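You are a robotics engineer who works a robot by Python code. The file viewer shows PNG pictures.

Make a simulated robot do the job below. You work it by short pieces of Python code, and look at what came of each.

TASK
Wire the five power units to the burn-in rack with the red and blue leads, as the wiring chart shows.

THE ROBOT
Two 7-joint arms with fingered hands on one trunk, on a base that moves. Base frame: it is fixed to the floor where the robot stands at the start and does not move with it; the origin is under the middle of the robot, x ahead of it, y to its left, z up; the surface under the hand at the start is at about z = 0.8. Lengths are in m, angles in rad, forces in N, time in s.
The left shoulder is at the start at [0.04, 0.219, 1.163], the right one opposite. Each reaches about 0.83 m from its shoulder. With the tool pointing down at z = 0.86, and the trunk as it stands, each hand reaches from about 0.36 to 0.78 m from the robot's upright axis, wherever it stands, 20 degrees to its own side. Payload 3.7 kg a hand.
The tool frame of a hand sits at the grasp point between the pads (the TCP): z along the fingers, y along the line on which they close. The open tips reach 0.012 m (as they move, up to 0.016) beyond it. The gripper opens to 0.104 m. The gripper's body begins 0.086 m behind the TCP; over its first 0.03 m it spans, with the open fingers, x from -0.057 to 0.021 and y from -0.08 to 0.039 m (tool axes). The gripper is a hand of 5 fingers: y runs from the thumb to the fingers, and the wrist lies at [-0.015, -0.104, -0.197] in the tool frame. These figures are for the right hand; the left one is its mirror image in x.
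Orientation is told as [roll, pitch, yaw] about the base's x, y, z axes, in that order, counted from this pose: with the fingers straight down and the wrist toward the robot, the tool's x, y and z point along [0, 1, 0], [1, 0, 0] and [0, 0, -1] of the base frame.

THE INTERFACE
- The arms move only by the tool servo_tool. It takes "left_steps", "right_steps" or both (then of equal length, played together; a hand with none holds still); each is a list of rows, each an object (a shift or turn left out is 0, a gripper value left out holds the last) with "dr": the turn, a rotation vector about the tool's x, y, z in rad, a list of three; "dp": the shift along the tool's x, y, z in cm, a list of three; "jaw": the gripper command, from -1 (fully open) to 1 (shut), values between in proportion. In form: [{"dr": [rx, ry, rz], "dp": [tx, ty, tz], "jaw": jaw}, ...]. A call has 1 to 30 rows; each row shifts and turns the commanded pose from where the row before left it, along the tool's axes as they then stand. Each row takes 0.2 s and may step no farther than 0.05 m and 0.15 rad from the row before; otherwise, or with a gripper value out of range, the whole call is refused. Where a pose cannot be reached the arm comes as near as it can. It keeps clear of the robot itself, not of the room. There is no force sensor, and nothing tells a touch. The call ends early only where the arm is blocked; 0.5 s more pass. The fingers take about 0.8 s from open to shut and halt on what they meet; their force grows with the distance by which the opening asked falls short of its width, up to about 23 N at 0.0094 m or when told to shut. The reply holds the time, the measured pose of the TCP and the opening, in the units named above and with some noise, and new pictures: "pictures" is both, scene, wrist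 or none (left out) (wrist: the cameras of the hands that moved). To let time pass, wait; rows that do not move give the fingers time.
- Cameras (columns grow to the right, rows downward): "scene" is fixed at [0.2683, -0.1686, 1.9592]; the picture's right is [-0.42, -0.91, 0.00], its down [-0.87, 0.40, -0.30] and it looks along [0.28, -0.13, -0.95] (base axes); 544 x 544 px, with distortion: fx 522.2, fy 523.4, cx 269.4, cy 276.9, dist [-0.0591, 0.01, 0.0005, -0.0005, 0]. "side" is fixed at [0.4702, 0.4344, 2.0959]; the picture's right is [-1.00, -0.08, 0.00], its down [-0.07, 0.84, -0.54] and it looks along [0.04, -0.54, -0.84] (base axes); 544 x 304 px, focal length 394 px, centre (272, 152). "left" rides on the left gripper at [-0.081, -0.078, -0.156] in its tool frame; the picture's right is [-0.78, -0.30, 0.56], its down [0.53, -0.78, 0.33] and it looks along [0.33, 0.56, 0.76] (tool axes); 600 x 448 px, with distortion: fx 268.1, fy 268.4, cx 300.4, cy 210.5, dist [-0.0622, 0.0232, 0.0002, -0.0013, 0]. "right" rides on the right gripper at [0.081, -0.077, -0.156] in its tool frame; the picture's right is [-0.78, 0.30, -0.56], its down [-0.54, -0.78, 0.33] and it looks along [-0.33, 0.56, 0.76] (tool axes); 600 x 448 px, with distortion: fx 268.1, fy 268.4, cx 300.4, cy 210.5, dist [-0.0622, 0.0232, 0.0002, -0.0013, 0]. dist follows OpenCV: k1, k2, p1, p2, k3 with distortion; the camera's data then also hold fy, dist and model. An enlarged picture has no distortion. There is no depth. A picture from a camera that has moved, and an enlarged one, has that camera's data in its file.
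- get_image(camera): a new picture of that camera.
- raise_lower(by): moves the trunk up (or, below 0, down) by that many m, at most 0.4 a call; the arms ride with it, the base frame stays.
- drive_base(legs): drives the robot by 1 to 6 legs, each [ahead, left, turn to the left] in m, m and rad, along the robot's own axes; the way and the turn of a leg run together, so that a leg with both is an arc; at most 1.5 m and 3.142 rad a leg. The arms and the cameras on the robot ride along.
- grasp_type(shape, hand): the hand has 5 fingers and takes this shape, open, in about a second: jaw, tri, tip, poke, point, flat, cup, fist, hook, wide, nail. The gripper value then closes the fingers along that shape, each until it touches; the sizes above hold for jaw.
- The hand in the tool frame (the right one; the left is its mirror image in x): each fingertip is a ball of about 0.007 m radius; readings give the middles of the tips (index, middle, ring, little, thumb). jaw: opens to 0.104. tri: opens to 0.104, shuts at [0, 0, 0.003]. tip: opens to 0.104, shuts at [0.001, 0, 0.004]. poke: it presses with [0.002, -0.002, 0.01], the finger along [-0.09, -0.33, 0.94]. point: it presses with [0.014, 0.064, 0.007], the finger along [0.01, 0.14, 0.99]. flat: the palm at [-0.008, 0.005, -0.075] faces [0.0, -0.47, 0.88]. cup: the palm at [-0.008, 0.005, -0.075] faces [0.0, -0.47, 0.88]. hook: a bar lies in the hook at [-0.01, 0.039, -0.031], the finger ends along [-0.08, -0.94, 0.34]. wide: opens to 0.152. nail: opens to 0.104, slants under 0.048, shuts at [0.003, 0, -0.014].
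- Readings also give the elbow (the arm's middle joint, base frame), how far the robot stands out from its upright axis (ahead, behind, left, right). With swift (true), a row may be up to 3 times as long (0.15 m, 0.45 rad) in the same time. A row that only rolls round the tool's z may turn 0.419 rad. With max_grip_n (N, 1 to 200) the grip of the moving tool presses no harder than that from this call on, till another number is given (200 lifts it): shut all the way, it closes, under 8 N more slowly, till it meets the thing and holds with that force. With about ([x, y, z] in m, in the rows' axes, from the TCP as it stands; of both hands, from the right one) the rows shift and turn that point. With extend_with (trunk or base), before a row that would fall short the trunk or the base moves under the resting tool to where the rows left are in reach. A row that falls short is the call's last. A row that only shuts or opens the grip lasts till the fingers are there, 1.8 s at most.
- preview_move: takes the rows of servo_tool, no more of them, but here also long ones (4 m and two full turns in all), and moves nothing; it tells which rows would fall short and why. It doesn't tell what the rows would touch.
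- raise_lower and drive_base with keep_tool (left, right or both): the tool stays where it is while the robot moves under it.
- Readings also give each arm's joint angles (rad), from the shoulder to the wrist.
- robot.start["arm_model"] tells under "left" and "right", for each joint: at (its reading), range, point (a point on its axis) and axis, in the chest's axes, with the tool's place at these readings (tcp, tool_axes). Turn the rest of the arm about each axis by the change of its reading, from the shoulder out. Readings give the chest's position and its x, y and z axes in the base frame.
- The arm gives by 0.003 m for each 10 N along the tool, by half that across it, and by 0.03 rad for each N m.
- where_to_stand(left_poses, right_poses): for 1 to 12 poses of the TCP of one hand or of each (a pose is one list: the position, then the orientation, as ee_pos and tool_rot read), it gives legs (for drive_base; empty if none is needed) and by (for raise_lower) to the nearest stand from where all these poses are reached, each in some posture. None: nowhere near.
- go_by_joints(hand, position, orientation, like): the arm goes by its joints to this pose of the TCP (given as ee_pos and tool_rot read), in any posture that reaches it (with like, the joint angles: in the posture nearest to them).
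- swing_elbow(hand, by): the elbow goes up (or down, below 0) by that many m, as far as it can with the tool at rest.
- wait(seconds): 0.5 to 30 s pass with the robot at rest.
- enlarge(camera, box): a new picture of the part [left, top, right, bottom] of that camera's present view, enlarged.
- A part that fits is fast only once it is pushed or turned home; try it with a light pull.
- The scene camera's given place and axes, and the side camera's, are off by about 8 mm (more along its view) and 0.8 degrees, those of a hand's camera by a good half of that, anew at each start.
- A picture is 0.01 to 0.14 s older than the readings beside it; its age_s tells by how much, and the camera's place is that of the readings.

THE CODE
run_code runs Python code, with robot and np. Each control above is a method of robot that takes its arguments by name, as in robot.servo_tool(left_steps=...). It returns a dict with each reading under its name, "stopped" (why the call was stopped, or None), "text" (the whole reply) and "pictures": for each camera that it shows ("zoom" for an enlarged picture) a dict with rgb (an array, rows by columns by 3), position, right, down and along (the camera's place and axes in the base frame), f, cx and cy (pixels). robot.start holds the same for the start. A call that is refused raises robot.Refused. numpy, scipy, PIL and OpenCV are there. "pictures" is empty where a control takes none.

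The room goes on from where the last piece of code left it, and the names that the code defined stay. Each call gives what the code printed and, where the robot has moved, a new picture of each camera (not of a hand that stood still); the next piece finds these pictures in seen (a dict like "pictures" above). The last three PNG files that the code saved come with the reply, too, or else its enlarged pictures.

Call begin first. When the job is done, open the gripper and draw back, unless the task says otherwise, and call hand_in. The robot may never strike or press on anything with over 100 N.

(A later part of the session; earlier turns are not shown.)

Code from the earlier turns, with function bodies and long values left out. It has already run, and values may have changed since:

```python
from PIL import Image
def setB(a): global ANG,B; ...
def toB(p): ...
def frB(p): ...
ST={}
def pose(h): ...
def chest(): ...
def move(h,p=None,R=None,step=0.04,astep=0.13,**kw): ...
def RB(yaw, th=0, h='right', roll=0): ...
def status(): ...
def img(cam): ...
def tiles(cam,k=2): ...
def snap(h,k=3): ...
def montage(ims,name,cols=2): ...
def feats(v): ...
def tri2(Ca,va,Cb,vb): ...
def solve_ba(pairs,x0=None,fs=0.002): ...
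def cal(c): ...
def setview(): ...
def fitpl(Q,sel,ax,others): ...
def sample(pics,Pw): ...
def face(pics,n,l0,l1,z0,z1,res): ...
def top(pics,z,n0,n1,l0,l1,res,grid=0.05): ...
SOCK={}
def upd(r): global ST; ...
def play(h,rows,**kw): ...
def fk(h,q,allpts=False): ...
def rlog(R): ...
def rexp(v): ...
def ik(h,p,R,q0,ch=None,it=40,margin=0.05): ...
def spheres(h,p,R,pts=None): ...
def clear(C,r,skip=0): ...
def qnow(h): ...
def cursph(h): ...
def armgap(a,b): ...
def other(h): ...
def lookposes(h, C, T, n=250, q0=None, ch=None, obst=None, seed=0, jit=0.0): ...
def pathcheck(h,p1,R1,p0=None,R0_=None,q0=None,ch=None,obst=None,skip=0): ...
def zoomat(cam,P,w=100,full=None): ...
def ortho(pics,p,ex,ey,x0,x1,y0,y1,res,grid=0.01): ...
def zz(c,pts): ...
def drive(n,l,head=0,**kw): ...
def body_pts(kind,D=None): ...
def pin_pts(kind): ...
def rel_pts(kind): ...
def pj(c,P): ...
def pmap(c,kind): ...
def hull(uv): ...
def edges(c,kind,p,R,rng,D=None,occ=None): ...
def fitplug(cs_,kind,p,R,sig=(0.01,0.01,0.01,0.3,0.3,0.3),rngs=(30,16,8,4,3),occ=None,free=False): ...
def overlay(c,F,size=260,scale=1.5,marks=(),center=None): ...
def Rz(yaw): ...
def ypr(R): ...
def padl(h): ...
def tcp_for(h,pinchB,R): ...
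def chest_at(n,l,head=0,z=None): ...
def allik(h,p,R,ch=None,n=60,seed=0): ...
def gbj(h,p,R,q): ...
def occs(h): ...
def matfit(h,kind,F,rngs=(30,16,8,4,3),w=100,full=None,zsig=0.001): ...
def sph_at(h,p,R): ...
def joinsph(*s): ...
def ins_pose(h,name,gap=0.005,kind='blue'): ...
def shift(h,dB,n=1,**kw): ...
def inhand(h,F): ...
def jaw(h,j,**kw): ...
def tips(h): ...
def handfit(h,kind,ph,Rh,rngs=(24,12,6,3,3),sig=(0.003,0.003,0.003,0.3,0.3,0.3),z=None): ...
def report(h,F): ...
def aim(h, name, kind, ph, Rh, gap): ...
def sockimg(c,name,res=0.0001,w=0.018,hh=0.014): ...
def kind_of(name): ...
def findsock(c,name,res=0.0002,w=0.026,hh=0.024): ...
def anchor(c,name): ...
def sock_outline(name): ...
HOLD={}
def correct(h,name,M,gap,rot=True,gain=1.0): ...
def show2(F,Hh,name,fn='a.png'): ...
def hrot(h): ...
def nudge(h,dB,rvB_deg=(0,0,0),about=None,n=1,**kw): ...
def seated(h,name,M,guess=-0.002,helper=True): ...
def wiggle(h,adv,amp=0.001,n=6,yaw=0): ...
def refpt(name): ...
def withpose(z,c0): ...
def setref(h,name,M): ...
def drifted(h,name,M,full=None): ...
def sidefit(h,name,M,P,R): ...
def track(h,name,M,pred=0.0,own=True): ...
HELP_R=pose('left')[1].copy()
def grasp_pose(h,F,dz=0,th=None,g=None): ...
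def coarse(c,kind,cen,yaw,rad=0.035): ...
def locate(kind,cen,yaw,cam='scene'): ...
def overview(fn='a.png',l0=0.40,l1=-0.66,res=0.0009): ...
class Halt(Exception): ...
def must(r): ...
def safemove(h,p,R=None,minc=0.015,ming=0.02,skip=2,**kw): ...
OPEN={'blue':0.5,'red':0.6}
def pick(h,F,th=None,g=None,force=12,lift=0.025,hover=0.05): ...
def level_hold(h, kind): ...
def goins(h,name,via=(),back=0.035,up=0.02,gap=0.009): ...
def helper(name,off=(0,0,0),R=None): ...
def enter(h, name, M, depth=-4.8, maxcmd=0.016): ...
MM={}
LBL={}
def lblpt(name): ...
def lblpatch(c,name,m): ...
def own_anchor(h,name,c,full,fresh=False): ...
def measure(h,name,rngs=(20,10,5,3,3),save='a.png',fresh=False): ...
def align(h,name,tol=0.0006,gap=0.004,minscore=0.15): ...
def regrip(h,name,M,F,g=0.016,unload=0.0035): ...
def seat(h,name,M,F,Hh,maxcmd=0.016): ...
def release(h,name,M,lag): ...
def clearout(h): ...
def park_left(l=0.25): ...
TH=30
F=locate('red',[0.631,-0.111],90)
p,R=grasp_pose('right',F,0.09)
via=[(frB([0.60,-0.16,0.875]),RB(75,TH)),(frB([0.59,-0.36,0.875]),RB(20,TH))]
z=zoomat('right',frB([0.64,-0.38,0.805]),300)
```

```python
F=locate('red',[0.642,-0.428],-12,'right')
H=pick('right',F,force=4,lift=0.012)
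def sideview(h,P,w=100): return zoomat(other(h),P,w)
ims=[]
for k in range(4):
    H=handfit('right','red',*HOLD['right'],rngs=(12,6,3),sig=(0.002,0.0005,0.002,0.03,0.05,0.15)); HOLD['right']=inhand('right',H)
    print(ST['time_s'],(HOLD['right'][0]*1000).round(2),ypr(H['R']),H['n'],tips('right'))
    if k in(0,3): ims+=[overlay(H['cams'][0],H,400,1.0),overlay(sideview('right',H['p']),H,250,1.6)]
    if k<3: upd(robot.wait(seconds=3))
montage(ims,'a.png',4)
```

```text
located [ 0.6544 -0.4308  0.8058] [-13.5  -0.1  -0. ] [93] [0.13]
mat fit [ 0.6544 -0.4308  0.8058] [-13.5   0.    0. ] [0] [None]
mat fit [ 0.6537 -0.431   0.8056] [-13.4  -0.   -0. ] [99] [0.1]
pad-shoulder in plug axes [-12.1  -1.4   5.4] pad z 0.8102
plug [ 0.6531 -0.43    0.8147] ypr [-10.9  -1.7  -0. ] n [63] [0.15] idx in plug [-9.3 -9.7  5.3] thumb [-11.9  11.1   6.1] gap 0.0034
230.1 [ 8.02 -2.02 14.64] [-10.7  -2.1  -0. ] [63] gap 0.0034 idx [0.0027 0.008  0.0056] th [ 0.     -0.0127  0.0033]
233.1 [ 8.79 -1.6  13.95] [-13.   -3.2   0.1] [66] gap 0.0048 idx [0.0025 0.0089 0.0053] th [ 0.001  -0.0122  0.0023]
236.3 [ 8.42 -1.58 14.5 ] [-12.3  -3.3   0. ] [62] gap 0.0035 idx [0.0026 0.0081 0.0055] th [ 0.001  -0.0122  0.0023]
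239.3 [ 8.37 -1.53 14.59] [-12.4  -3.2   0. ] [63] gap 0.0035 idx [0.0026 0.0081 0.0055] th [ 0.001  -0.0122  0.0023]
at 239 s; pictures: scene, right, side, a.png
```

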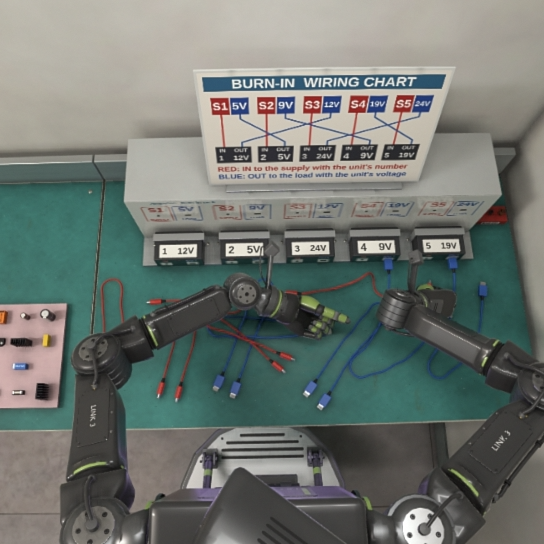

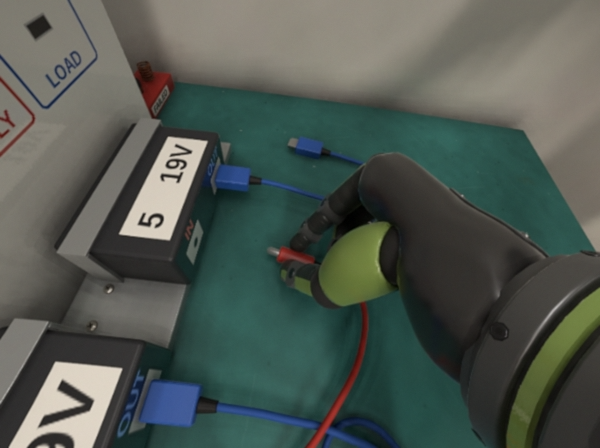

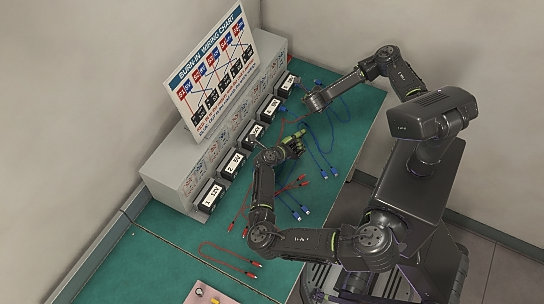

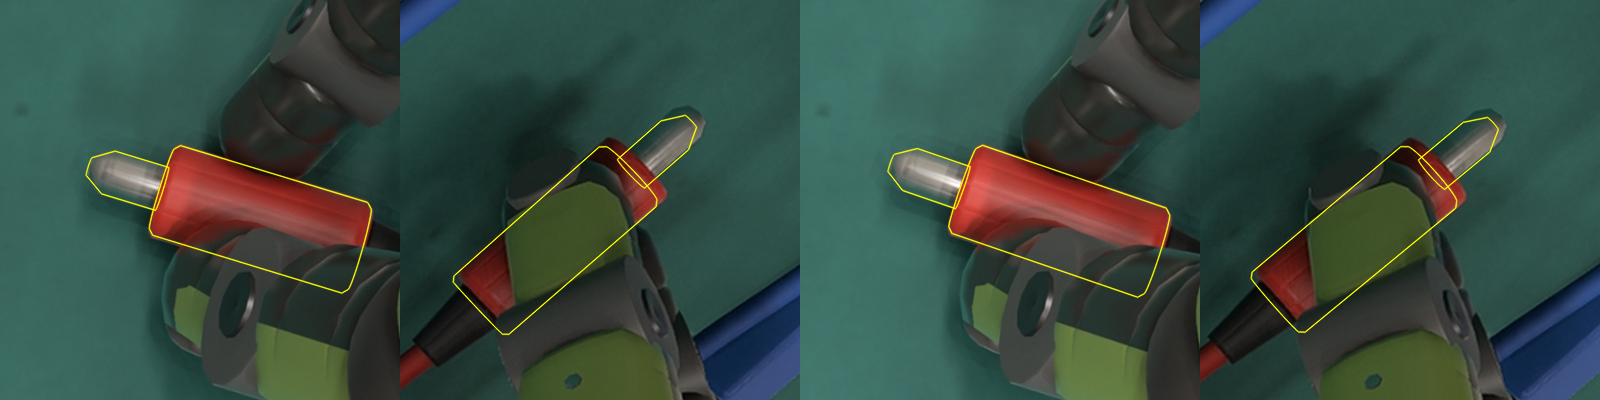

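```python
nudge('right',[0,0,-0.0095],n=3); jaw('right',0.6); nudge('right',[0,0,0.04],n=3)
PADS={'tip':np.array([0.0005,0,0.0037]),'nail':np.array([0.003,0,-0.0145])}
def padl(h): return PADS[ST[h+'_shape']]*np.array([1 if h=='right' else -1,1,1])
def occs(h):
    p,R=pose(h); ft=np.array(ST[h+'_fingertips']); o=[]; nl=ST[h+'_shape']=='nail'
    for tip,dv in ((ft[0],[0,0.96,-0.25] if nl else [0,0.55,-0.83]),(ft[4],[0,-0.96,-0.25] if nl else [0,-0.45,-0.89])):
        for t in(0,0.006,0.012,0.018,0.026,0.034): o.append((p+R@(tip+t*np.array(dv)),0.0085+0.05*t))
    return o
upd(robot.grasp_type(shape='nail',hand='right')); jaw('right',0.6)
F=locate('red',[0.642,-0.428],-12,'right')
safemove('right',*grasp_pose('right',F,0.014,20),minc=0.0); F=matfit('right','red',F)
move('right',*grasp_pose('right',F,-0.001,20),step=0.005); print(toB(pose('right')[0]+pose('right')[1]@padl('right')),tips('right'))
p,R=pose('right'); H0=handfit('right','red',R.T@(F['p']-p),R.T@F['R'],sig=(0.003,0.003,0.001,0.02,0.02,0.1)); HOLD['right']=inhand('right',H0); report('right',H0)
ims=[overlay(H0['cams'][0],H0,400,1.0),overlay(sideview('right',H0['p']),H0,250,1.6)]
jaw('right',1,max_grip_n=5); print(tips('right')); shift('right',[0,0,0.016],n=2)
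H=handfit('right','red',*HOLD['right'],sig=(0.002,0.001,0.003,0.03,0.1,0.15)); HOLD['right']=inhand('right',H); report('right',H); print(tips('right'))
ims+=[overlay(H['cams'][0],H,400,1.0),overlay(sideview('right',H['p']),H,250,1.6)]
montage(ims,'a.png',4)
```

```text
located [ 0.6508 -0.4423  0.8057] [-91.9   0.    0. ] [22] [0.11]
Traceback (most recent call last):
  File "code54", line 11, in <module>
    safemove('right',*grasp_pose('right',F,0.014,20),minc=0.0); F=matfit('right','red',F)
    ~~~~~~~~^^^^^^^^^^^^^^^^^^^^^^^^^^^^^^^^^^^^^^^^^^^^^^^^^^
  File "code41", line 28, in safemove
    if c[0]<minc or g<ming: raise Halt('path: clear %s armgap %.3f ik %.4f'%(c,g,e))
                            ^^^^^^^^^^^^^^^^^^^^^^^^^^^^^^^^^^^^^^^^^^^^^^^^^^^^^^^^
Halt: path: clear (np.float64(-0.030744018414941843), 'rack') armgap 0.061 ik 0.0016
at 246 s; pictures: scene, right, side, 777_zoom.png
```

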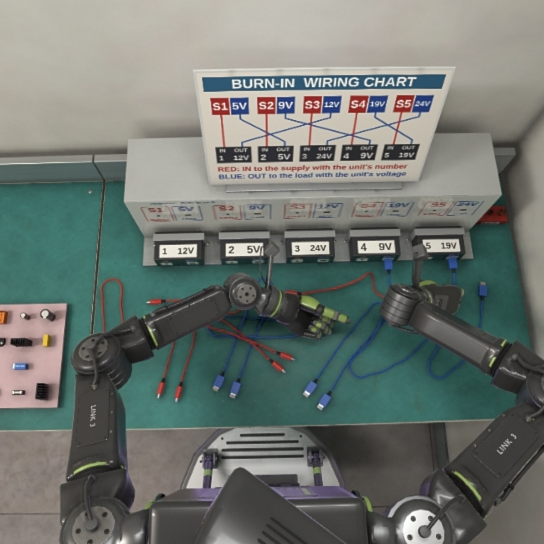

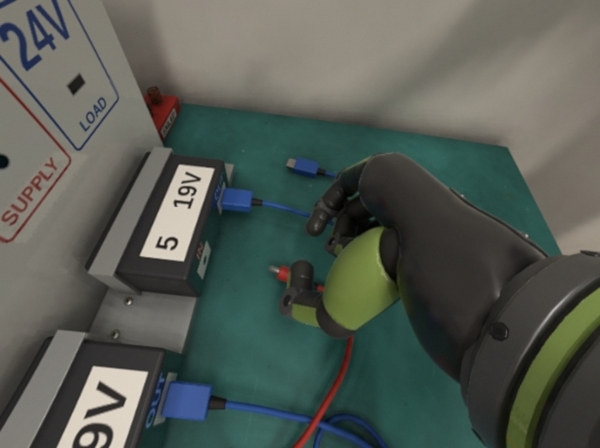

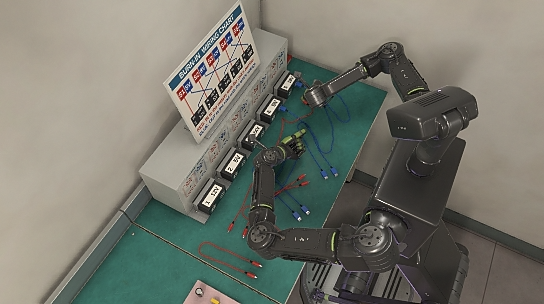

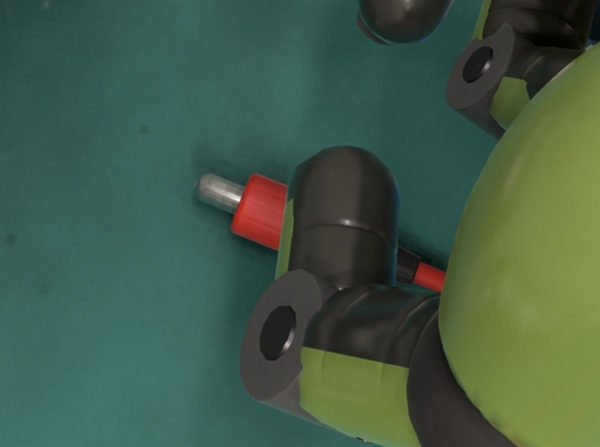

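```python
def locate(kind,cen,yaw,cam='scene'):
    z=zoomat(cam,frB([*cen,0.805]),91 if cam in('scene','side') else 130); F=coarse(z,kind,cen,yaw)
    F=fitplug([z],kind,F['p'],F['R'],sig=(0.004,0.004,0.0003,0.02,0.02,0.3),rngs=(8,4,3)); print('located',toB(F['p']),ypr(F['R']),F['n'],F['med'])
    if abs((ypr(F['R'])[0]-yaw+180)%360-180)>25: Image.fromarray(overlay(z,F,400,1.2)).save('a.png'); raise Halt('locate: odd direction')
    return F
F={'p':frB([0.6535,-0.4305,0.8057]),'R':Rz(-12.5),'kind':'red'}
safemove('right',*grasp_pose('right',F,0.012,20),minc=-0.005); F=matfit('right','red',F)
if F['n'][0]<50: raise Halt('fit')
move('right',*grasp_pose('right',F,-0.001,20),step=0.005); print(toB(pose('right')[0]+pose('right')[1]@padl('right')),tips('right'))
p,R=pose('right'); H0=handfit('right','red',R.T@(F['p']-p),R.T@F['R'],sig=(0.003,0.003,0.001,0.02,0.02,0.1)); HOLD['right']=inhand('right',H0); report('right',H0)
ims=[overlay(H0['cams'][0],H0,400,1.0),overlay(sideview('right',H0['p']),H0,250,1.6)]
jaw('right',1,max_grip_n=5); print(tips('right')); shift('right',[0,0,0.016],n=2)
H=handfit('right','red',*HOLD['right'],sig=(0.002,0.001,0.003,0.03,0.1,0.15)); HOLD['right']=inhand('right',H); report('right',H); print(tips('right'))
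ims+=[overlay(H['cams'][0],H,400,1.0),overlay(sideview('right',H['p']),H,250,1.6)]
montage(ims,'a.png',4)
```

```text
mat fit [ 0.6533 -0.4324  0.806 ] [-16.9   0.   -0. ] [118] [0.31]
[ 0.6402 -0.4275  0.809 ] gap 0.0205 idx [ 0.0032  0.0168 -0.0138] th [ 0.003  -0.0175 -0.015 ]
plug [ 0.6528 -0.4329  0.8045] ypr [-16.4  -0.4  -0. ] n [137] [0.56] idx in plug [-13.2 -15.2   4. ] thumb [-13.8  19.1   5.1] gap 0.0205
gap 0.0106 idx [ 0.0039  0.0104 -0.0136] th [ 0.003  -0.0139 -0.0158]
plug [ 0.6531 -0.4326  0.8186] ypr [-16.6  -2.3  -0.2] n [59] [0.54] idx in plug [-13.3  -9.9   2.8] thumb [-13.1  13.    5. ] gap 0.0067
gap 0.0067 idx [ 0.0028  0.0101 -0.0121] th [ 0.0036 -0.0128 -0.0142]
at 250 s; pictures: scene, right, side, a.png
```

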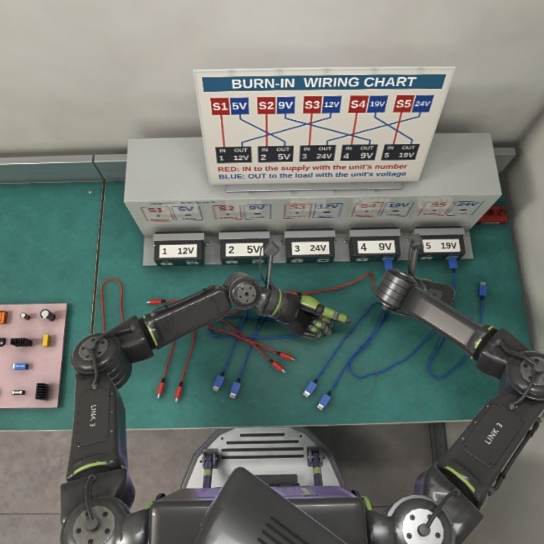

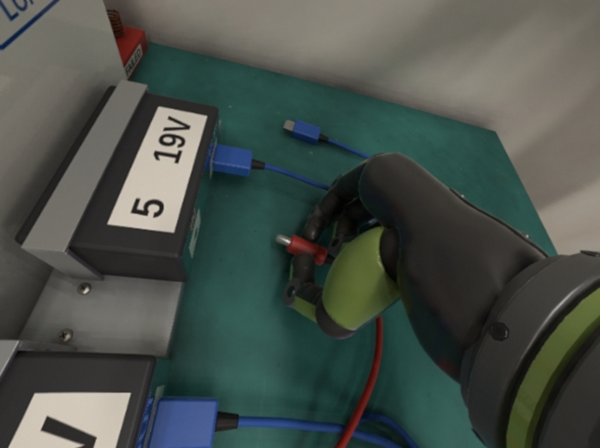

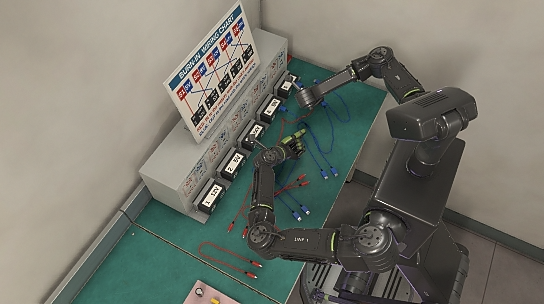

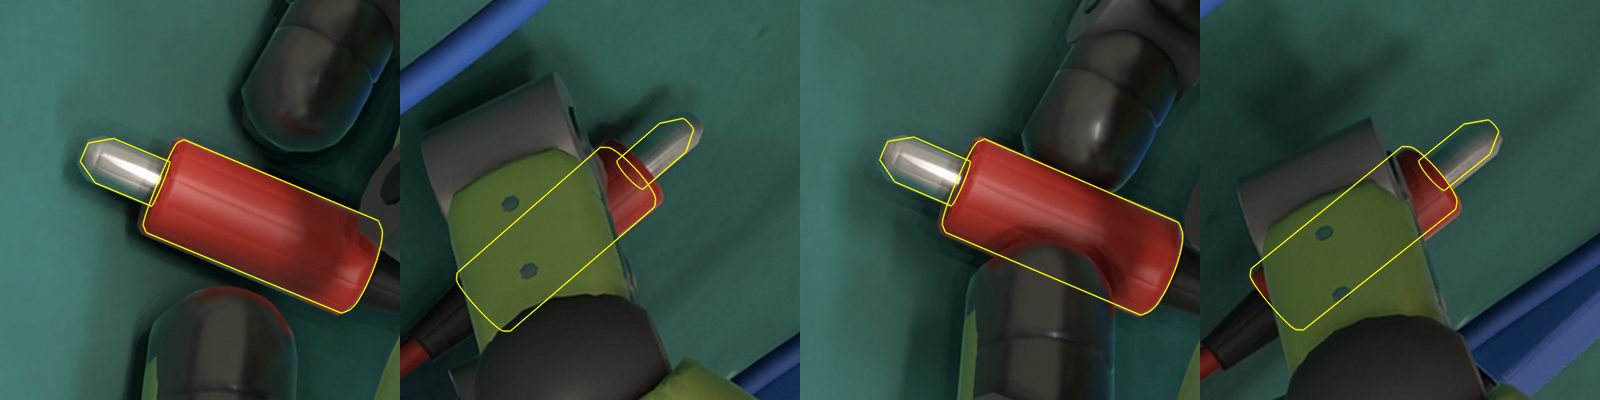

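```python
def hstate(h,kind,tag=''):
    H=handfit(h,kind,*HOLD[h],rngs=(20,10,5,3),sig=(0.002,0.0005,0.002,0.03,0.05,0.15))
    if H['n'][0]>25: HOLD[h]=inhand(h,H)
    print(tag,ST['time_s'],(HOLD[h][0]*1000).round(1),ypr(H['R']),H['n'],tips(h)); return H
def swing(h):
    nudge(h,[-0.02,0.01,0.005],[0,0,25],n=4); nudge(h,[0.02,-0.01,-0.005],[0,0,-25],n=4)
nudge('right',[0,0,-0.004])
hstate('right','red','5N'); swing('right'); hstate('right','red','swung')
for f in (12,23):
    jaw('right',1,max_grip_n=f); hstate('right','red','%dN'%f); upd(robot.wait(seconds=4)); hstate('right','red','waited'); swing('right'); H=hstate('right','red','swung')
montage([overlay(H['cams'][0],H,400,1.0),overlay(sideview('right',H['p']),H,250,1.6)],'a.png')
```

```text
5N 250.4 [14.2 -0.1 -7.5] [-15.8  -3.6  -0.2] [87] gap 0.0067 idx [ 0.0028  0.0101 -0.0121] th [ 0.0036 -0.0128 -0.0142]
swung 253.1 [14.6 -0.4 -7.3] [-13.7  -4.1  -0.4] [83] gap 0.0073 idx [ 0.0038  0.0088 -0.0146] th [ 0.0019 -0.0138 -0.0149]
12N 254.4 [15.4 -0.9 -7.4] [-11.7  -4.7  -0.6] [77] gap 0.0057 idx [ 0.0042  0.0086 -0.0129] th [ 0.0018 -0.0137 -0.0153]
waited 258.5 [15.6 -0.7 -7.4] [-14.   -5.5  -0.4] [68] gap 0.0057 idx [ 0.0039  0.008  -0.0144] th [ 0.0023 -0.012  -0.0151]
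swung 261.2 [15.2 -0.6 -8.7] [-14.6  -6.3  -0.2] [72] gap 0.0066 idx [ 0.0041  0.008  -0.0136] th [ 0.0023 -0.012  -0.0151]
23N 262.1 [15.  -1.2 -7.4] [-11.   -6.3  -0.6] [66] gap 0.0054 idx [ 0.0053  0.0078 -0.0141] th [ 0.0027 -0.0123 -0.0155]
waited 266.7 [15.5 -1.  -8.7] [-15.   -7.4  -0.1] [74] gap 0.0047 idx [ 0.0042  0.0077 -0.0129] th [ 0.0041 -0.0123 -0.0155]
swung 269.2 [18.  -0.9 -8.9] [-15.8  -8.8   0.1] [73] gap 0.0046 idx [ 0.0042  0.0077 -0.0129] th [ 0.0041 -0.0123 -0.0155]
at 269 s; pictures: scene, right, side, a.png
```

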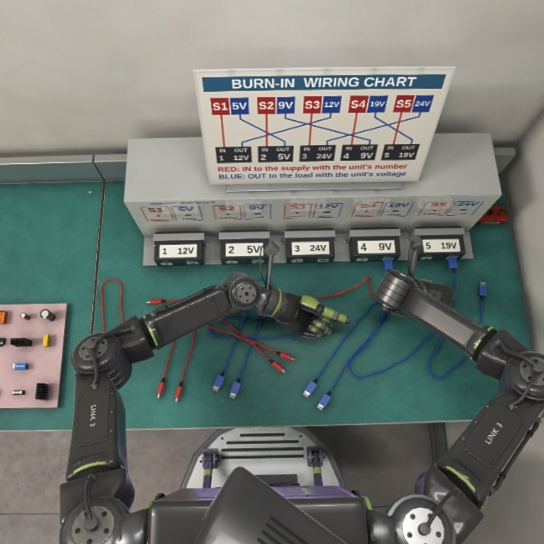

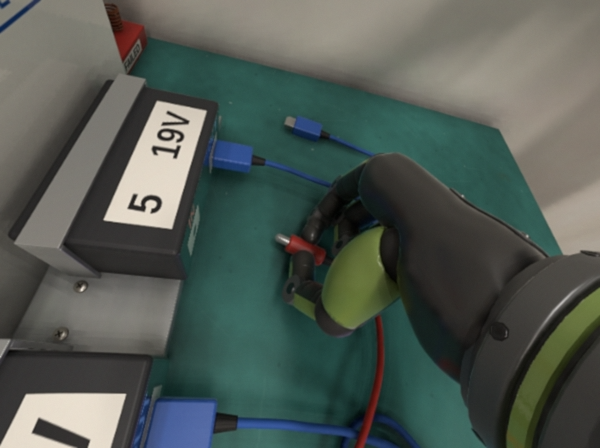

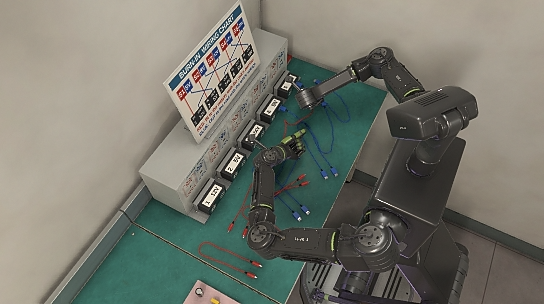

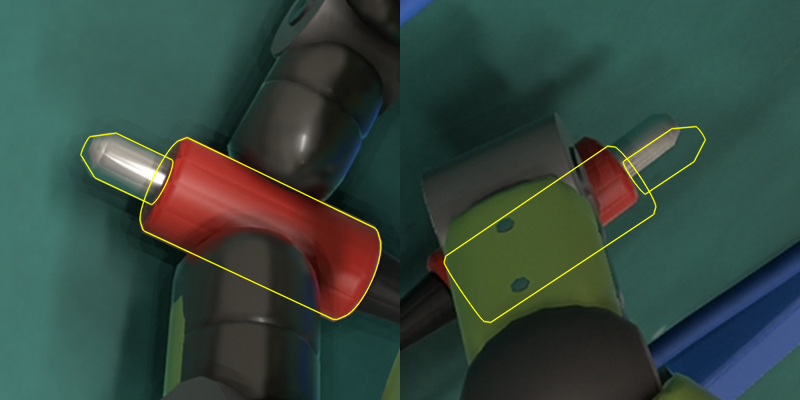

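```python
nudge('right',[0,0,-0.009],n=3); jaw('right',0.62,max_grip_n=5); nudge('right',[0,0,0.045],n=3)
upd(robot.grasp_type(shape='tip',hand='right')); jaw('right',0.6)
def pick(h,F,th=None,g=None,force=None,lift=0.025,hover=0.05,press=None,opening=None):
    kind=F['kind']; jaw(h,opening or OPEN[kind]); force=force or {'blue':12,'red':4}[kind]; press={'blue':0.0005,'red':0.0025}[kind] if press is None else press
    safemove(h,*grasp_pose(h,F,hover,th,g))
    safemove(h,*grasp_pose(h,F,0.016,th,g),minc=0.0); F=matfit(h,kind,F,rngs=(40,20,8,4,3))
    if F['n'][0]<60 or F['med'][0]>0.6: Image.fromarray(overlay(F['cams'][0],F,400,1.2)).save('a.png'); raise Halt('poor fit')
    must(move(h,*grasp_pose(h,F,0.009,th,g),step=0.005)); F=matfit(h,kind,F,rngs=(12,6,3))
    must(move(h,*grasp_pose(h,F,-press,th,g),step=0.004))
    p,R=pose(h); H0=handfit(h,kind,R.T@(F['p']-p),R.T@F['R'],sig=(0.003,0.003,0.001,0.02,0.02,0.1)); HOLD[h]=inhand(h,H0)
    print('pad-shoulder in plug axes',((p+R@padl(h)-H0['p'])@H0['R']*1000).round(1),'pad z',toB(p+R@padl(h))[2].round(4))
    jaw(h,1,max_grip_n=force); must(shift(h,[0,0,lift],n=4))
    H=handfit(h,kind,*HOLD[h],sig=(0.002,0.002,0.001,0.03,0.02,0.15)); HOLD[h]=inhand(h,H); report(h,H)
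    montage([overlay(H0['cams'][0],H0,400,1.0),overlay(H['cams'][0],H,400,1.0)],'a.png')
    if H['n'][0]<30 or ST[h+'_finger_gap']<0.001: raise Halt('not held')
    return H
def hstate(h,kind,tag=''):
    H=handfit(h,kind,*HOLD[h],rngs=(20,10,5,3),sig=(0.002,0.001,0.001,0.03,0.01,0.15))
    if H['n'][0]>25: HOLD[h]=inhand(h,H)
    ft=np.array(ST[h+'_fingertips']); print(tag,ST['time_s'],(HOLD[h][0]*1000).round(1),ypr(H['R']),H['n'],'gap',ST[h+'_finger_gap'],'tips apart',round(1000*np.linalg.norm(ft[0]-ft[4]),1)); return H
F={'p':frB([0.6535,-0.432,0.8057]),'R':Rz(-15),'kind':'red'}
H=pick('right',F,lift=0.014)
for f in (4,8):
    jaw('right',1,max_grip_n=f); hstate('right','red','%dN'%f)
    for k in range(2): swing('right'); H=hstate('right','red','swung')
montage([overlay(H['cams'][0],H,400,1.0),overlay(sideview('right',H['p']),H,250,1.6)],'b.png')
```

```text
mat fit [ 0.6525 -0.4354  0.8055] [-19.9  -0.6   0. ] [98] [0.07]
mat fit [ 0.6524 -0.4344  0.8051] [-19.9  -1.   -0. ] [109] [0.09]
pad-shoulder in plug axes [-13.4  -1.8   5.2] pad z 0.8102
plug [ 0.6525 -0.4352  0.8145] ypr [-15.7  -1.6  -0.2] n [63] [0.11] idx in plug [-13.6  -8.6   6. ] thumb [-13.   12.6   6.8] gap 0.0042
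4N 281.6 [10.3  0.4 15. ] [-15.7  -1.6  -0.2] [64] gap 0.0041 tips apart 21.2
swung 284.0 [ 8.9  0.5 13.5] [-16.1  -1.7  -0.3] [61] gap 0.005 tips apart 21.2
swung 286.7 [ 8.5 -0.9 14. ] [-16.3  -1.7  -0.4] [68] gap 0.0051 tips apart 21.2
8N 287.2 [ 9.3 -0.3 14. ] [-22.1  -1.9  -0.2] [69] gap 0.0054 tips apart 20.8
swung 290.3 [ 9.3 -0.3 14. ] [-22.2  -2.    0.1] [0] gap 0.0 tips apart 10.4
swung 293.6 [ 9.3 -0.3 14. ] [-22.3  -1.8   0.2] [0] gap 0.0 tips apart 11.1
at 294 s; pictures: scene, right, side, a.png, b.png
```

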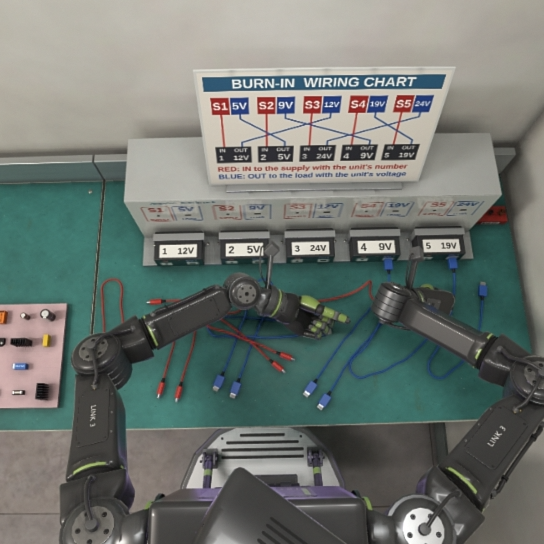

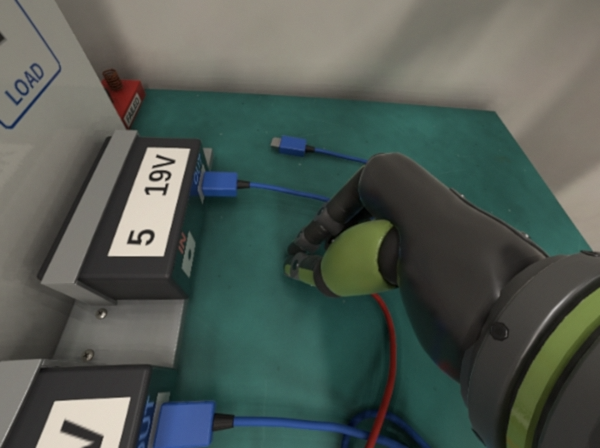

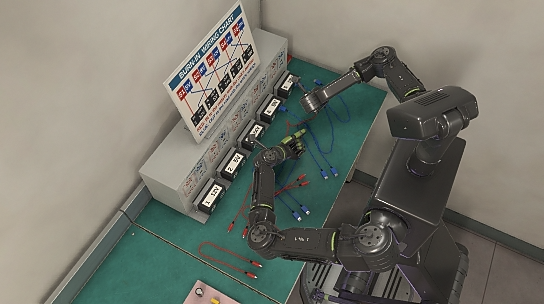

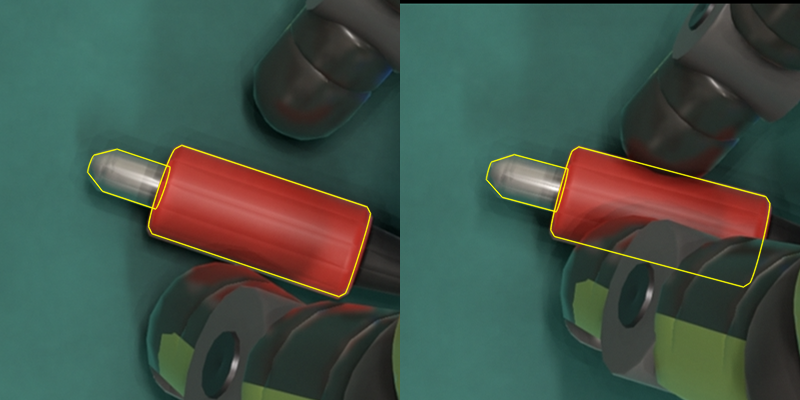

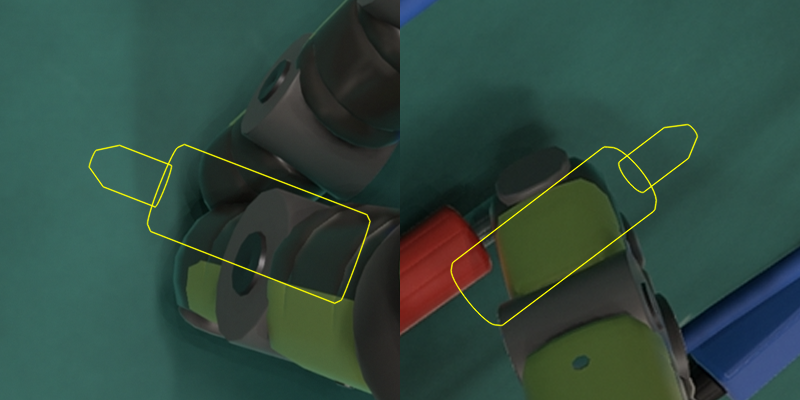

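```python
def occs(h):
    p,R=pose(h); ft=np.array(ST[h+'_fingertips']); o=[]; nl=ST[h+'_shape']=='nail'
    for tip,dv in ((ft[0],[0,0.96,-0.25] if nl else [0,0.55,-0.83]),(ft[4],[0,-0.96,-0.25] if nl else [0,-0.45,-0.89])):
        for t in((0,0.006,0.012,0.018,0.024) if nl else (0,0.006,0.012,0.018,0.026,0.034)): o.append((p+R@(tip+t*np.array(dv)),0.0085+(0.11 if nl else 0.05)*t))
    if nl:
        for t in(0.007,0.014,0.021,0.03): o.append((p+R@(ft[4]+[0,-0.024,-0.005-t]),0.0105))
    return o
def shape(h,sh,j):
    if ST[h+'_shape']!=sh: upd(robot.grasp_type(shape=sh,hand=h))
    jaw(h,j)
safemove('right',frB([0.60,-0.47,0.92]),RB(0,22)); shape('right','nail',0.6); TH=22
F=locate('red',[0.617,-0.42],-15,'right')
Image.fromarray(overlay(F['cams'][0],F,440,1.0)).save('a.png'); status()
```

```text
located [ 0.6314 -0.4265  0.8058] [-21.2  -0.1  -0. ] [91] [0.3]
left B [ 0.5522 -0.2128  0.9103] z [-0.34 -0.92  0.18] x [-0.94  0.32 -0.12] gap 0.0074 tip elb [0.456 0.249 1.014] q [ 1.06  0.26 -1.44  1.38  2.1  -0.78  1.77]
right B [ 0.6017 -0.4684  0.9192] z [ 0.37 -0.   -0.93] x [0.93 0.   0.37] gap 0.0223 nail elb [ 0.291 -0.548  1.156] q [ 1.52  1.26 -1.74  2.03 -2.39  1.64 -0.63]
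base B [ 0.1461 -0.0325] head -0.3 chest z 1.1652 t 300.9
at 301 s; pictures: scene, right, side, a.png
```

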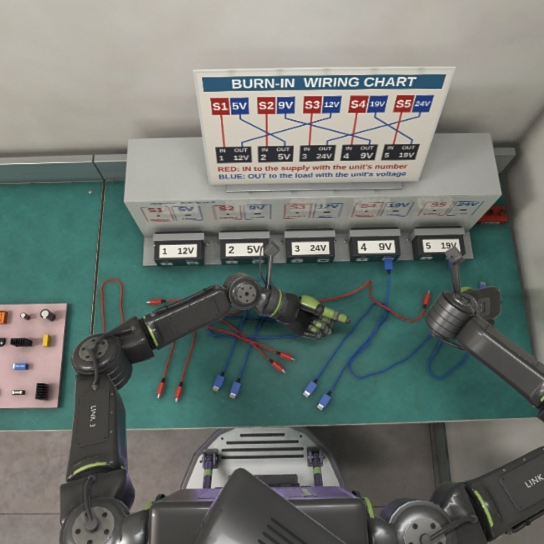

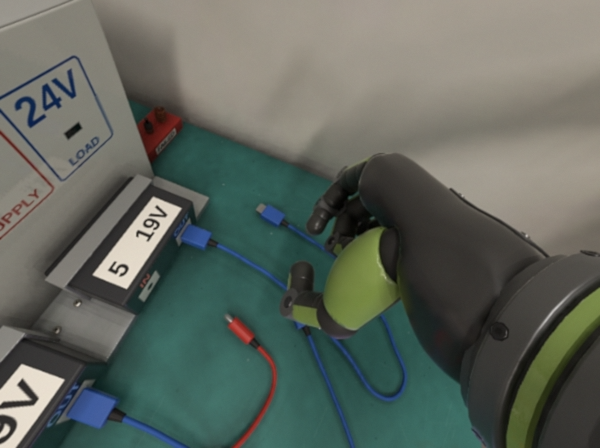

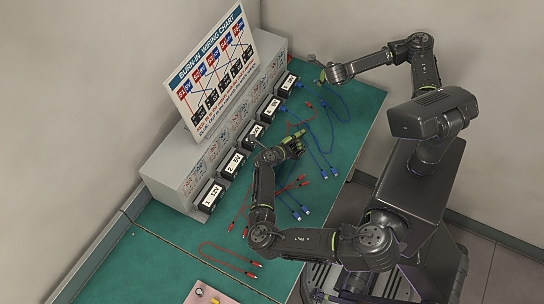

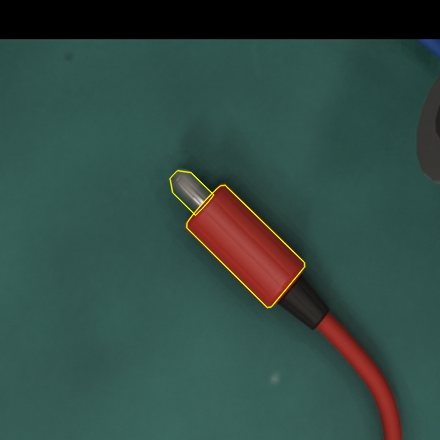

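```python
def goins(h,name,via=(),back=0.035,up=0.02,gap=0.009):
    kind=kind_of(name); 
    if kind=='blue': level_hold(h,kind)
    for pv,Rv in via: safemove(h,pv,Rv,step=0.02,astep=0.08)
    if ST[h+'_finger_gap']<0.001: raise Halt('lost')
    p,R=aim(h,name,kind,*HOLD[h],gap); mc=-0.002 if ST[h+'_shape']=='nail' else 0.005
    safemove(h,p+frB([-back,0,up]),R,step=0.02,astep=0.08,minc=0.005)
    full=img(h); a=own_anchor(h,name,zoomat(h,frB(SOCK[name]),full=full),full,True); print('anchor score %.2f'%a['score'],(toB(a['shift'])*1000).round(1))
    safemove(h,p,R,step=0.012,minc=mc)
    H=handfit(h,kind,*HOLD[h],rngs=(24,12,6,3),sig=(0.002,0.002,0.0007,0.02,0.03,0.15)); report(h,H)
    if H['n'][0]<30 or ST[h+'_finger_gap']<0.001: raise Halt('lost')
    HOLD[h]=inhand(h,H)
LBL.pop(('right','IN5'),None)
H=pick('right',F,th=20,force=5,press=0.0015,g=0.0135)
goins('right','IN5'); M=align('right','IN5')
```

```text
mat fit [ 0.6308 -0.4267  0.8065] [-23.1   0.3  -0. ] [109] [0.31]
mat fit [ 0.6319 -0.4285  0.8058] [-22.8  -0.8  -0. ] [115] [0.59]
pad-shoulder in plug axes [-12.6   1.6   2.1] pad z 0.8085
plug [ 0.6321 -0.4267  0.8309] ypr [-22.1  -2.5   0. ] n [81] [0.31] idx in plug [-12.2 -11.1   2.5] thumb [-14.2  12.7   4.6] gap 0.0084
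anchor score 0.71 [ 0.9  1.2 -0.4]
plug [ 0.6926 -0.425   0.8283] ypr [ 1.1 -2.2  0.3] n [67] [0.52] idx in plug [-11.  -10.7   3.3] thumb [-11.5  12.4   5.1] gap 0.0084
IN5 tip [-10.45   0.77   0.99] ypr [ 2.1 -4.4  0.2] n [61, 14] [0.3, 0.22] shifts [-0.4  0.1 -0.1] [-0.4  0.6 -1.6] [0.5, 0.43] ph [13.8 -0.6 -7.6]
Traceback (most recent call last):
  File "code59", line 15, in <module>
    goins('right','IN5'); M=align('right','IN5')
                            ~~~~~^^^^^^^^^^^^^^^
  File "code47", line 41, in align
    if min(c['score'] for c in M['cams'])<minscore or max(np.linalg.norm(c['shift']) for c in M['cams'])>0.006 or min(M['n'])<20: raise Halt('doubtful measure')
                                                                                                                                  ^^^^^^^^^^^^^^^^^^^^^^^^^^^^^^
Halt: doubtful measure
at 311 s; pictures: scene, right, side, a.png
```

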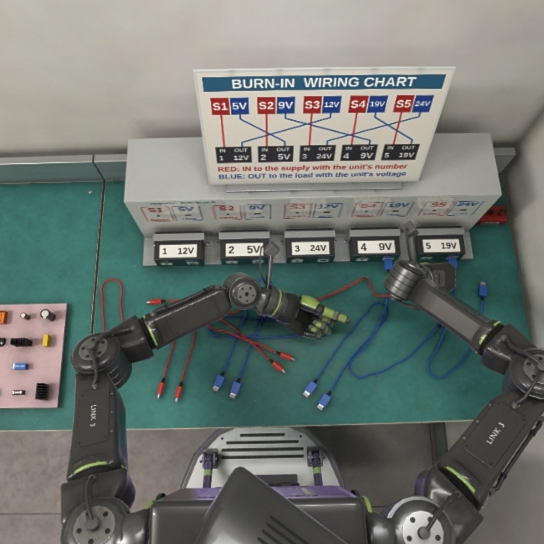

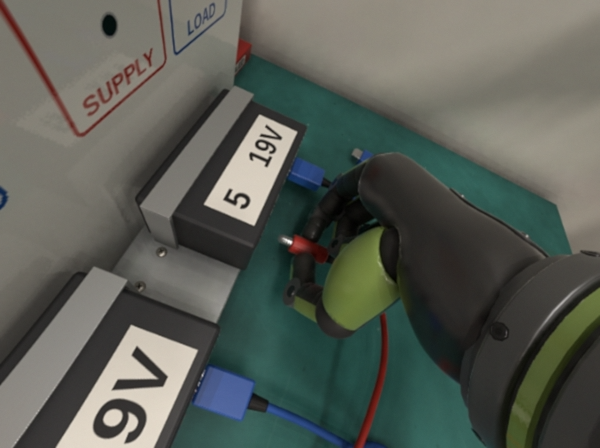

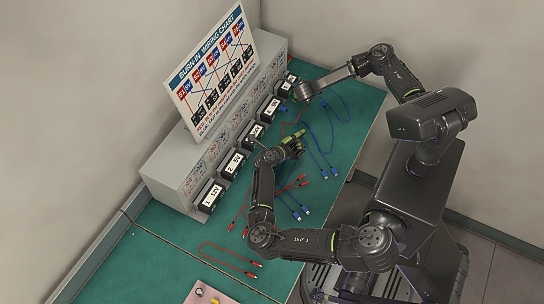

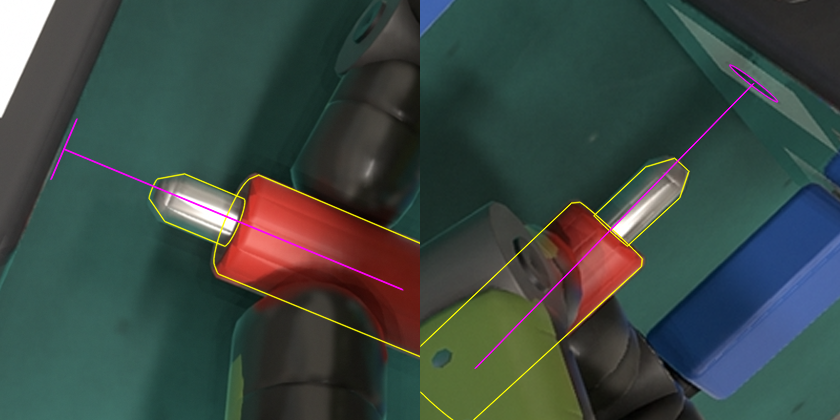

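```python
def align(h,name,tol=None,gap=0.004,minscore=0.15):
    kind=kind_of(name); tol=tol or {'blue':0.0006,'red':0.0007}[kind]
    for k in range(7):
        M=measure(h,name,save='a.png'); MM[name]=M
        if min(c['score'] for c in M['cams'])<minscore or max(np.linalg.norm(c['shift']) for c in M['cams'])>0.006 or min(M['n'])<(20 if kind=='blue' else 9): raise Halt('doubtful measure')
        p,R=pose(h); HOLD[h]=(R.T@(M['p']-M['d0']-p),R.T@M['R'])
        y,pt,ro=ypr(M['R']); t=M['tip']; okr=abs(y)<2.5 and abs(pt)<(2 if kind=='blue' else 4.5) and (kind=='red' or abs(ro)<2.5)
        if okr and np.abs(t[1:]).max()<tol and t[0]>-gap-0.0025: break
        if k==6: print('not converged'); break
        correct(h,name,M,gap+(0.001 if k==0 else 0),rot=not okr,gain=1.0 if k<2 else 0.7)
    setref(h,name,M); return M
M=align('right','IN5')
t=M['tip']; d=-t[0]+0.001; nudge('right',[d,-0.7*t[1],-0.7*t[2]],n=2); F,Hh=track('right','IN5',M,d)
nudge('right',[0.002,0,0]); F,Hh=track('right','IN5',M,0.002); show2(F,Hh,'IN5','b.png')
```

```text
IN5 tip [-10.44   0.8    1.  ] ypr [ 2.1 -4.3  0.2] n [61, 14] [0.3, 0.22] shifts [-0.4  0.1 -0.1] [-0.4  0.6 -1.6] [0.5, 0.43] ph [13.8 -0.6 -7.6]
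IN5 tip [-5.28 -0.5  -0.17] ypr [ 2.1 -3.8  0.2] n [58, 20] [0.34, 0.38] shifts [-0.   0.6 -0.4] [-0.5  0.6 -1.5] [0.5, 0.31] ph [15.2 -0.2 -8. ]
  sh [-8.9 -0.9 -0.6] pitch -4.2 [17] drift [-0.3  0.1  0.2] | own yaw 2.5 pad-sh [-13.5  -0.9   2.7] [64] | tcp [ 691.8 -427.5  816. ] gap 0.0083
  sh [-8.1 -0.9 -0.9] pitch -4.7 [8] drift [-0.4  0.2  0.2] | own yaw 2.5 pad-sh [-11.    0.1   2.7] [61] | tcp [ 694.3 -427.3  814.8] gap 0.0083
at 313 s; pictures: scene, right, side, a.png, b.png
```

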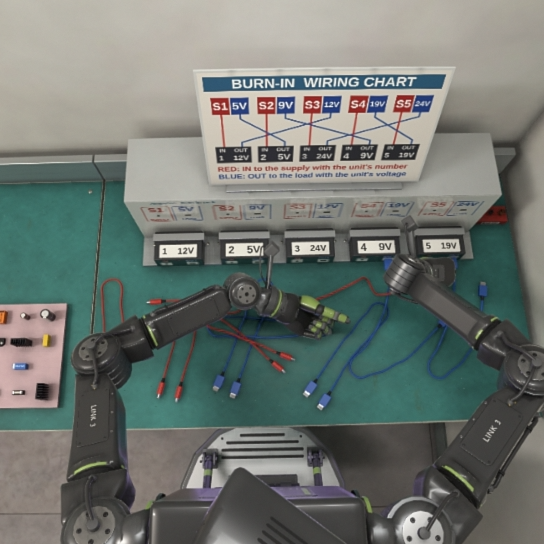

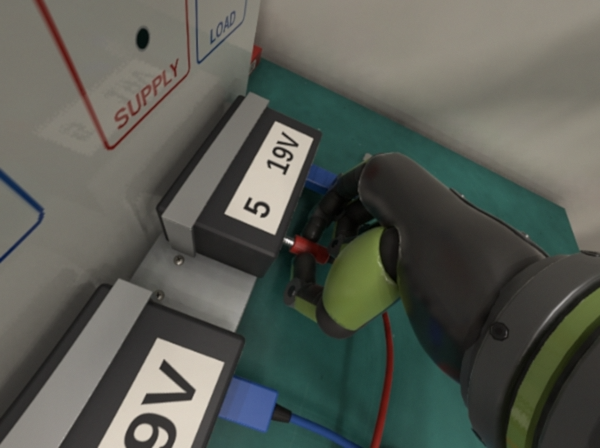

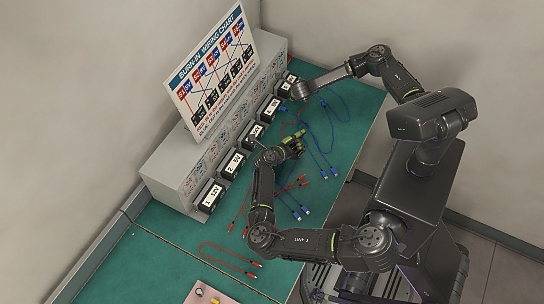

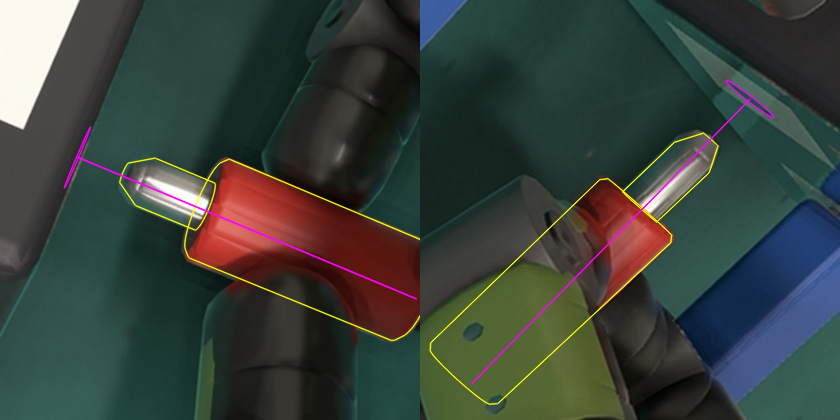

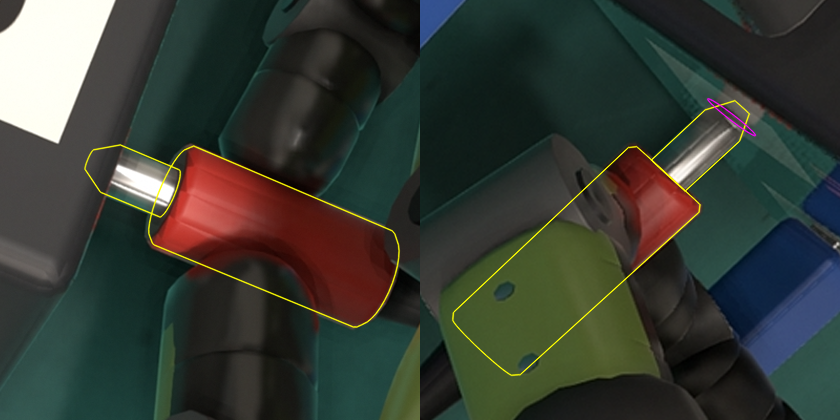

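```python
jaw('right',1,max_grip_n=14); F,Hh=track('right','IN5',M)
for k in range(3):
    nudge('right',[0.002,0.0002,0.0004],[0,0,-0.8]); F,Hh=track('right','IN5',M,0.001)
    if F['sh'][0]>-4.5 or ST['right_finger_gap']<0.003: break
show2(F,Hh,'IN5','b.png'); print(tips('right'))
```

```text
sh [-7.4 -0.9 -0.5] pitch -3.6 [12] drift [-0.6  0.3  0.4] | own yaw 6.2 pad-sh [-10.9  -0.1   2.5] [71] | tcp [ 694.5 -427.8  815.1] gap 0.0062
  sh [-6.7 -0.9 -0.6] pitch -2.3 [16] drift [-0.3  0.1  0.3] | own yaw 5.4 pad-sh [-12.4  -0.4   2.3] [58] | tcp [ 695.  -427.2  813.8] gap 0.0061
  sh [-6.  -0.9 -0.4] pitch -3.1 [19] drift [-0.7  0.3  0.4] | own yaw 6.4 pad-sh [-10.9  -0.7   2.3] [66] | tcp [ 695.5 -427.2  814.8] gap 0.0061
  sh [-4.8 -0.9 -0.3] pitch -1.7 [9] drift [-0.6  0.2  0.4] | own yaw 4.4 pad-sh [-11.6  -1.    2.2] [55] | tcp [ 696.7 -427.6  816.1] gap 0.006
gap 0.0060 idx [ 0.0072  0.009  -0.014 ] th [ 0.0027 -0.0113 -0.0163]
at 317 s; pictures: scene, side, b.png
```

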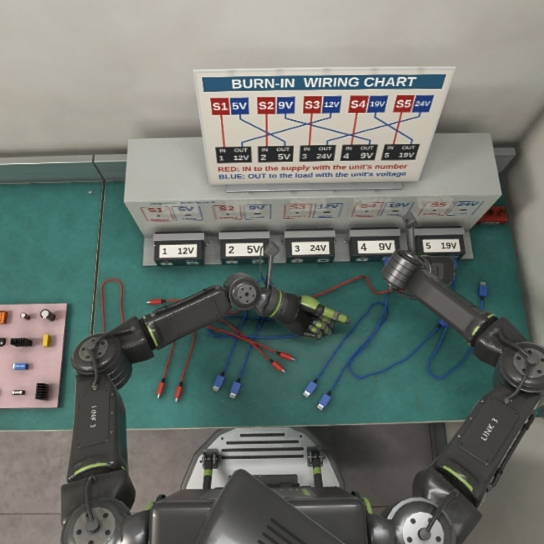

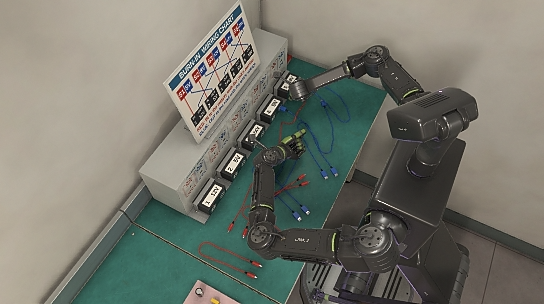

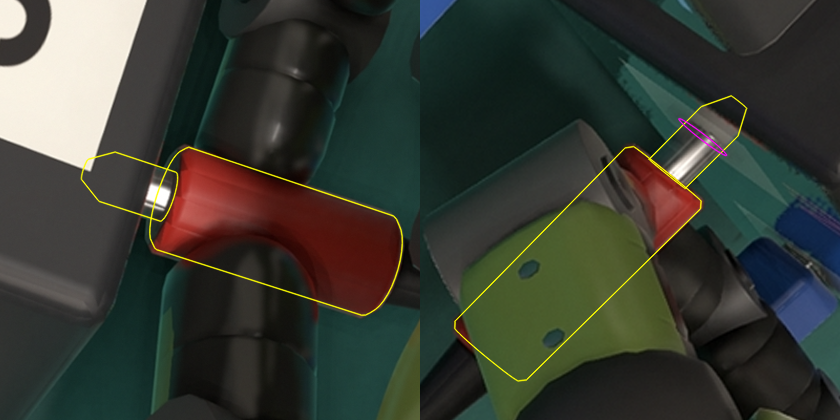

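```python
def regrip(h,name,M,F,g=0.016,unload=0.0035,th=None,dz=0.0):
    kind=kind_of(name); sg=1 if h=='right' else -1
    nudge(h,[-unload,0,0]); jaw(h,OPEN[kind]-0.05)
    p,R=pose(h); R1=RB(-1.0*sg,th or TH,h); sh=SOCK[name]+[F['sh'][0]/1000,0,0]
    move(h,tcp_for(h,sh+[-g,0,dz]-toB(M['d0']),R1),R1,step=0.006,astep=0.06)
    p,R=pose(h); HOLD[h]=(R.T@(frB(sh)-M['d0']-p),R.T@B); F,Hh=track(h,name,M)
    if abs(F['sh'][2])>2 or F['sh'][0]<-8 or Hh['n'][0]<50: show2(F,Hh,name); raise Halt('plug not standing in socket')
    e=toB(p+R@padl(h)-Hh['p'])
    if abs(e[1])>0.0012: nudge(h,[0,-0.7*e[1],0]); HOLD[h]=(HOLD[h][0]+R.T@frB([0,0.7*e[1],0]),HOLD[h][1])
    jaw(h,1,max_grip_n=23); return track(h,name,M)
F,Hh=regrip('right','IN5',M,F,g=0.0165,unload=0.003,th=19); print(tips('right')); show2(F,Hh,'IN5')
F,Hh,lag=seat('right','IN5',M,F,Hh); print(tips('right'))
```

```text
sh [-4.4 -1.  -0.4] pitch -3.4 [50] drift [-0. -0.  0.] | own yaw 1.1 pad-sh [-18.5   0.6   1.4] [119] | tcp [ 691.4 -426.7  814.5] gap 0.0229
  sh [-4.6 -1.1 -0. ] pitch -0.4 [47] drift [-0.1  0.   0.1] | own yaw 2.0 pad-sh [-16.5  -0.7   1.4] [47] | tcp [ 692.  -427.6  813.4] gap 0.0051
gap 0.0051 idx [ 0.0042  0.0085 -0.0139] th [ 0.0026 -0.0122 -0.0158]
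  sh [-4.7 -1.1  0.1] pitch 0.6 [35] drift [-0.8  0.3  0.5] | own yaw 5.2 pad-sh [-16.    0.6   1.1] [31] | tcp [ 693.7 -427.   813.4] gap 0.0048
  sh [-4.7 -1.2 -0.2] pitch -1.3 [36] drift [-0.9  0.4  0.6] | own yaw 5.5 pad-sh [-13.5  -0.8   1.2] [64] | tcp [ 695.  -428.3  812.1] gap 0.0049
  sh [-4.3 -1.2 -0.3] pitch -1.3 [40] drift [-1.1  0.4  0.7] | own yaw 5.7 pad-sh [-15.3  -0.1   1.2] [49] | tcp [ 694.3 -427.7  813.2] gap 0.0049
  sh [-2.6 -1.2 -0.3] pitch -1.9 [8] drift [-0. -0.  0.] | own yaw 2.0 pad-sh [-14.4   0.2   0.8] [41] | tcp [ 698.2 -427.3  812.6] gap 0.0049
  sh [-0.9 -1.1 -0.3] pitch -2.1 [7] drift [-1.1  0.3  0.9] | own yaw 1.6 pad-sh [-13.8   0.9   0.6] [42] | tcp [ 699.2 -428.   812.6] gap 0.005
  sh [ 2.3 -1.  -0.4] pitch 1.1 [27] drift [-1.1  0.3  0.9] | own yaw 1.3 pad-sh [-13.7  -1.1   0.6] [44] | tcp [ 699.8 -428.1  812.5] gap 0.0049
  sh [ 2.2 -1.  -0.5] pitch 1.4 [26] drift [-1.8  0.6  1.2] | own yaw 1.0 pad-sh [-12.2   1.5   0.4] [48] | tcp [ 700.1 -426.1  812.7] gap 0.0048
cmd 0.016 lag 9.2
gap 0.0048 idx [ 0.0042  0.0085 -0.0139] th [ 0.0001 -0.0107 -0.0176]
at 327 s; pictures: scene, right, side, a.png, b.png
```

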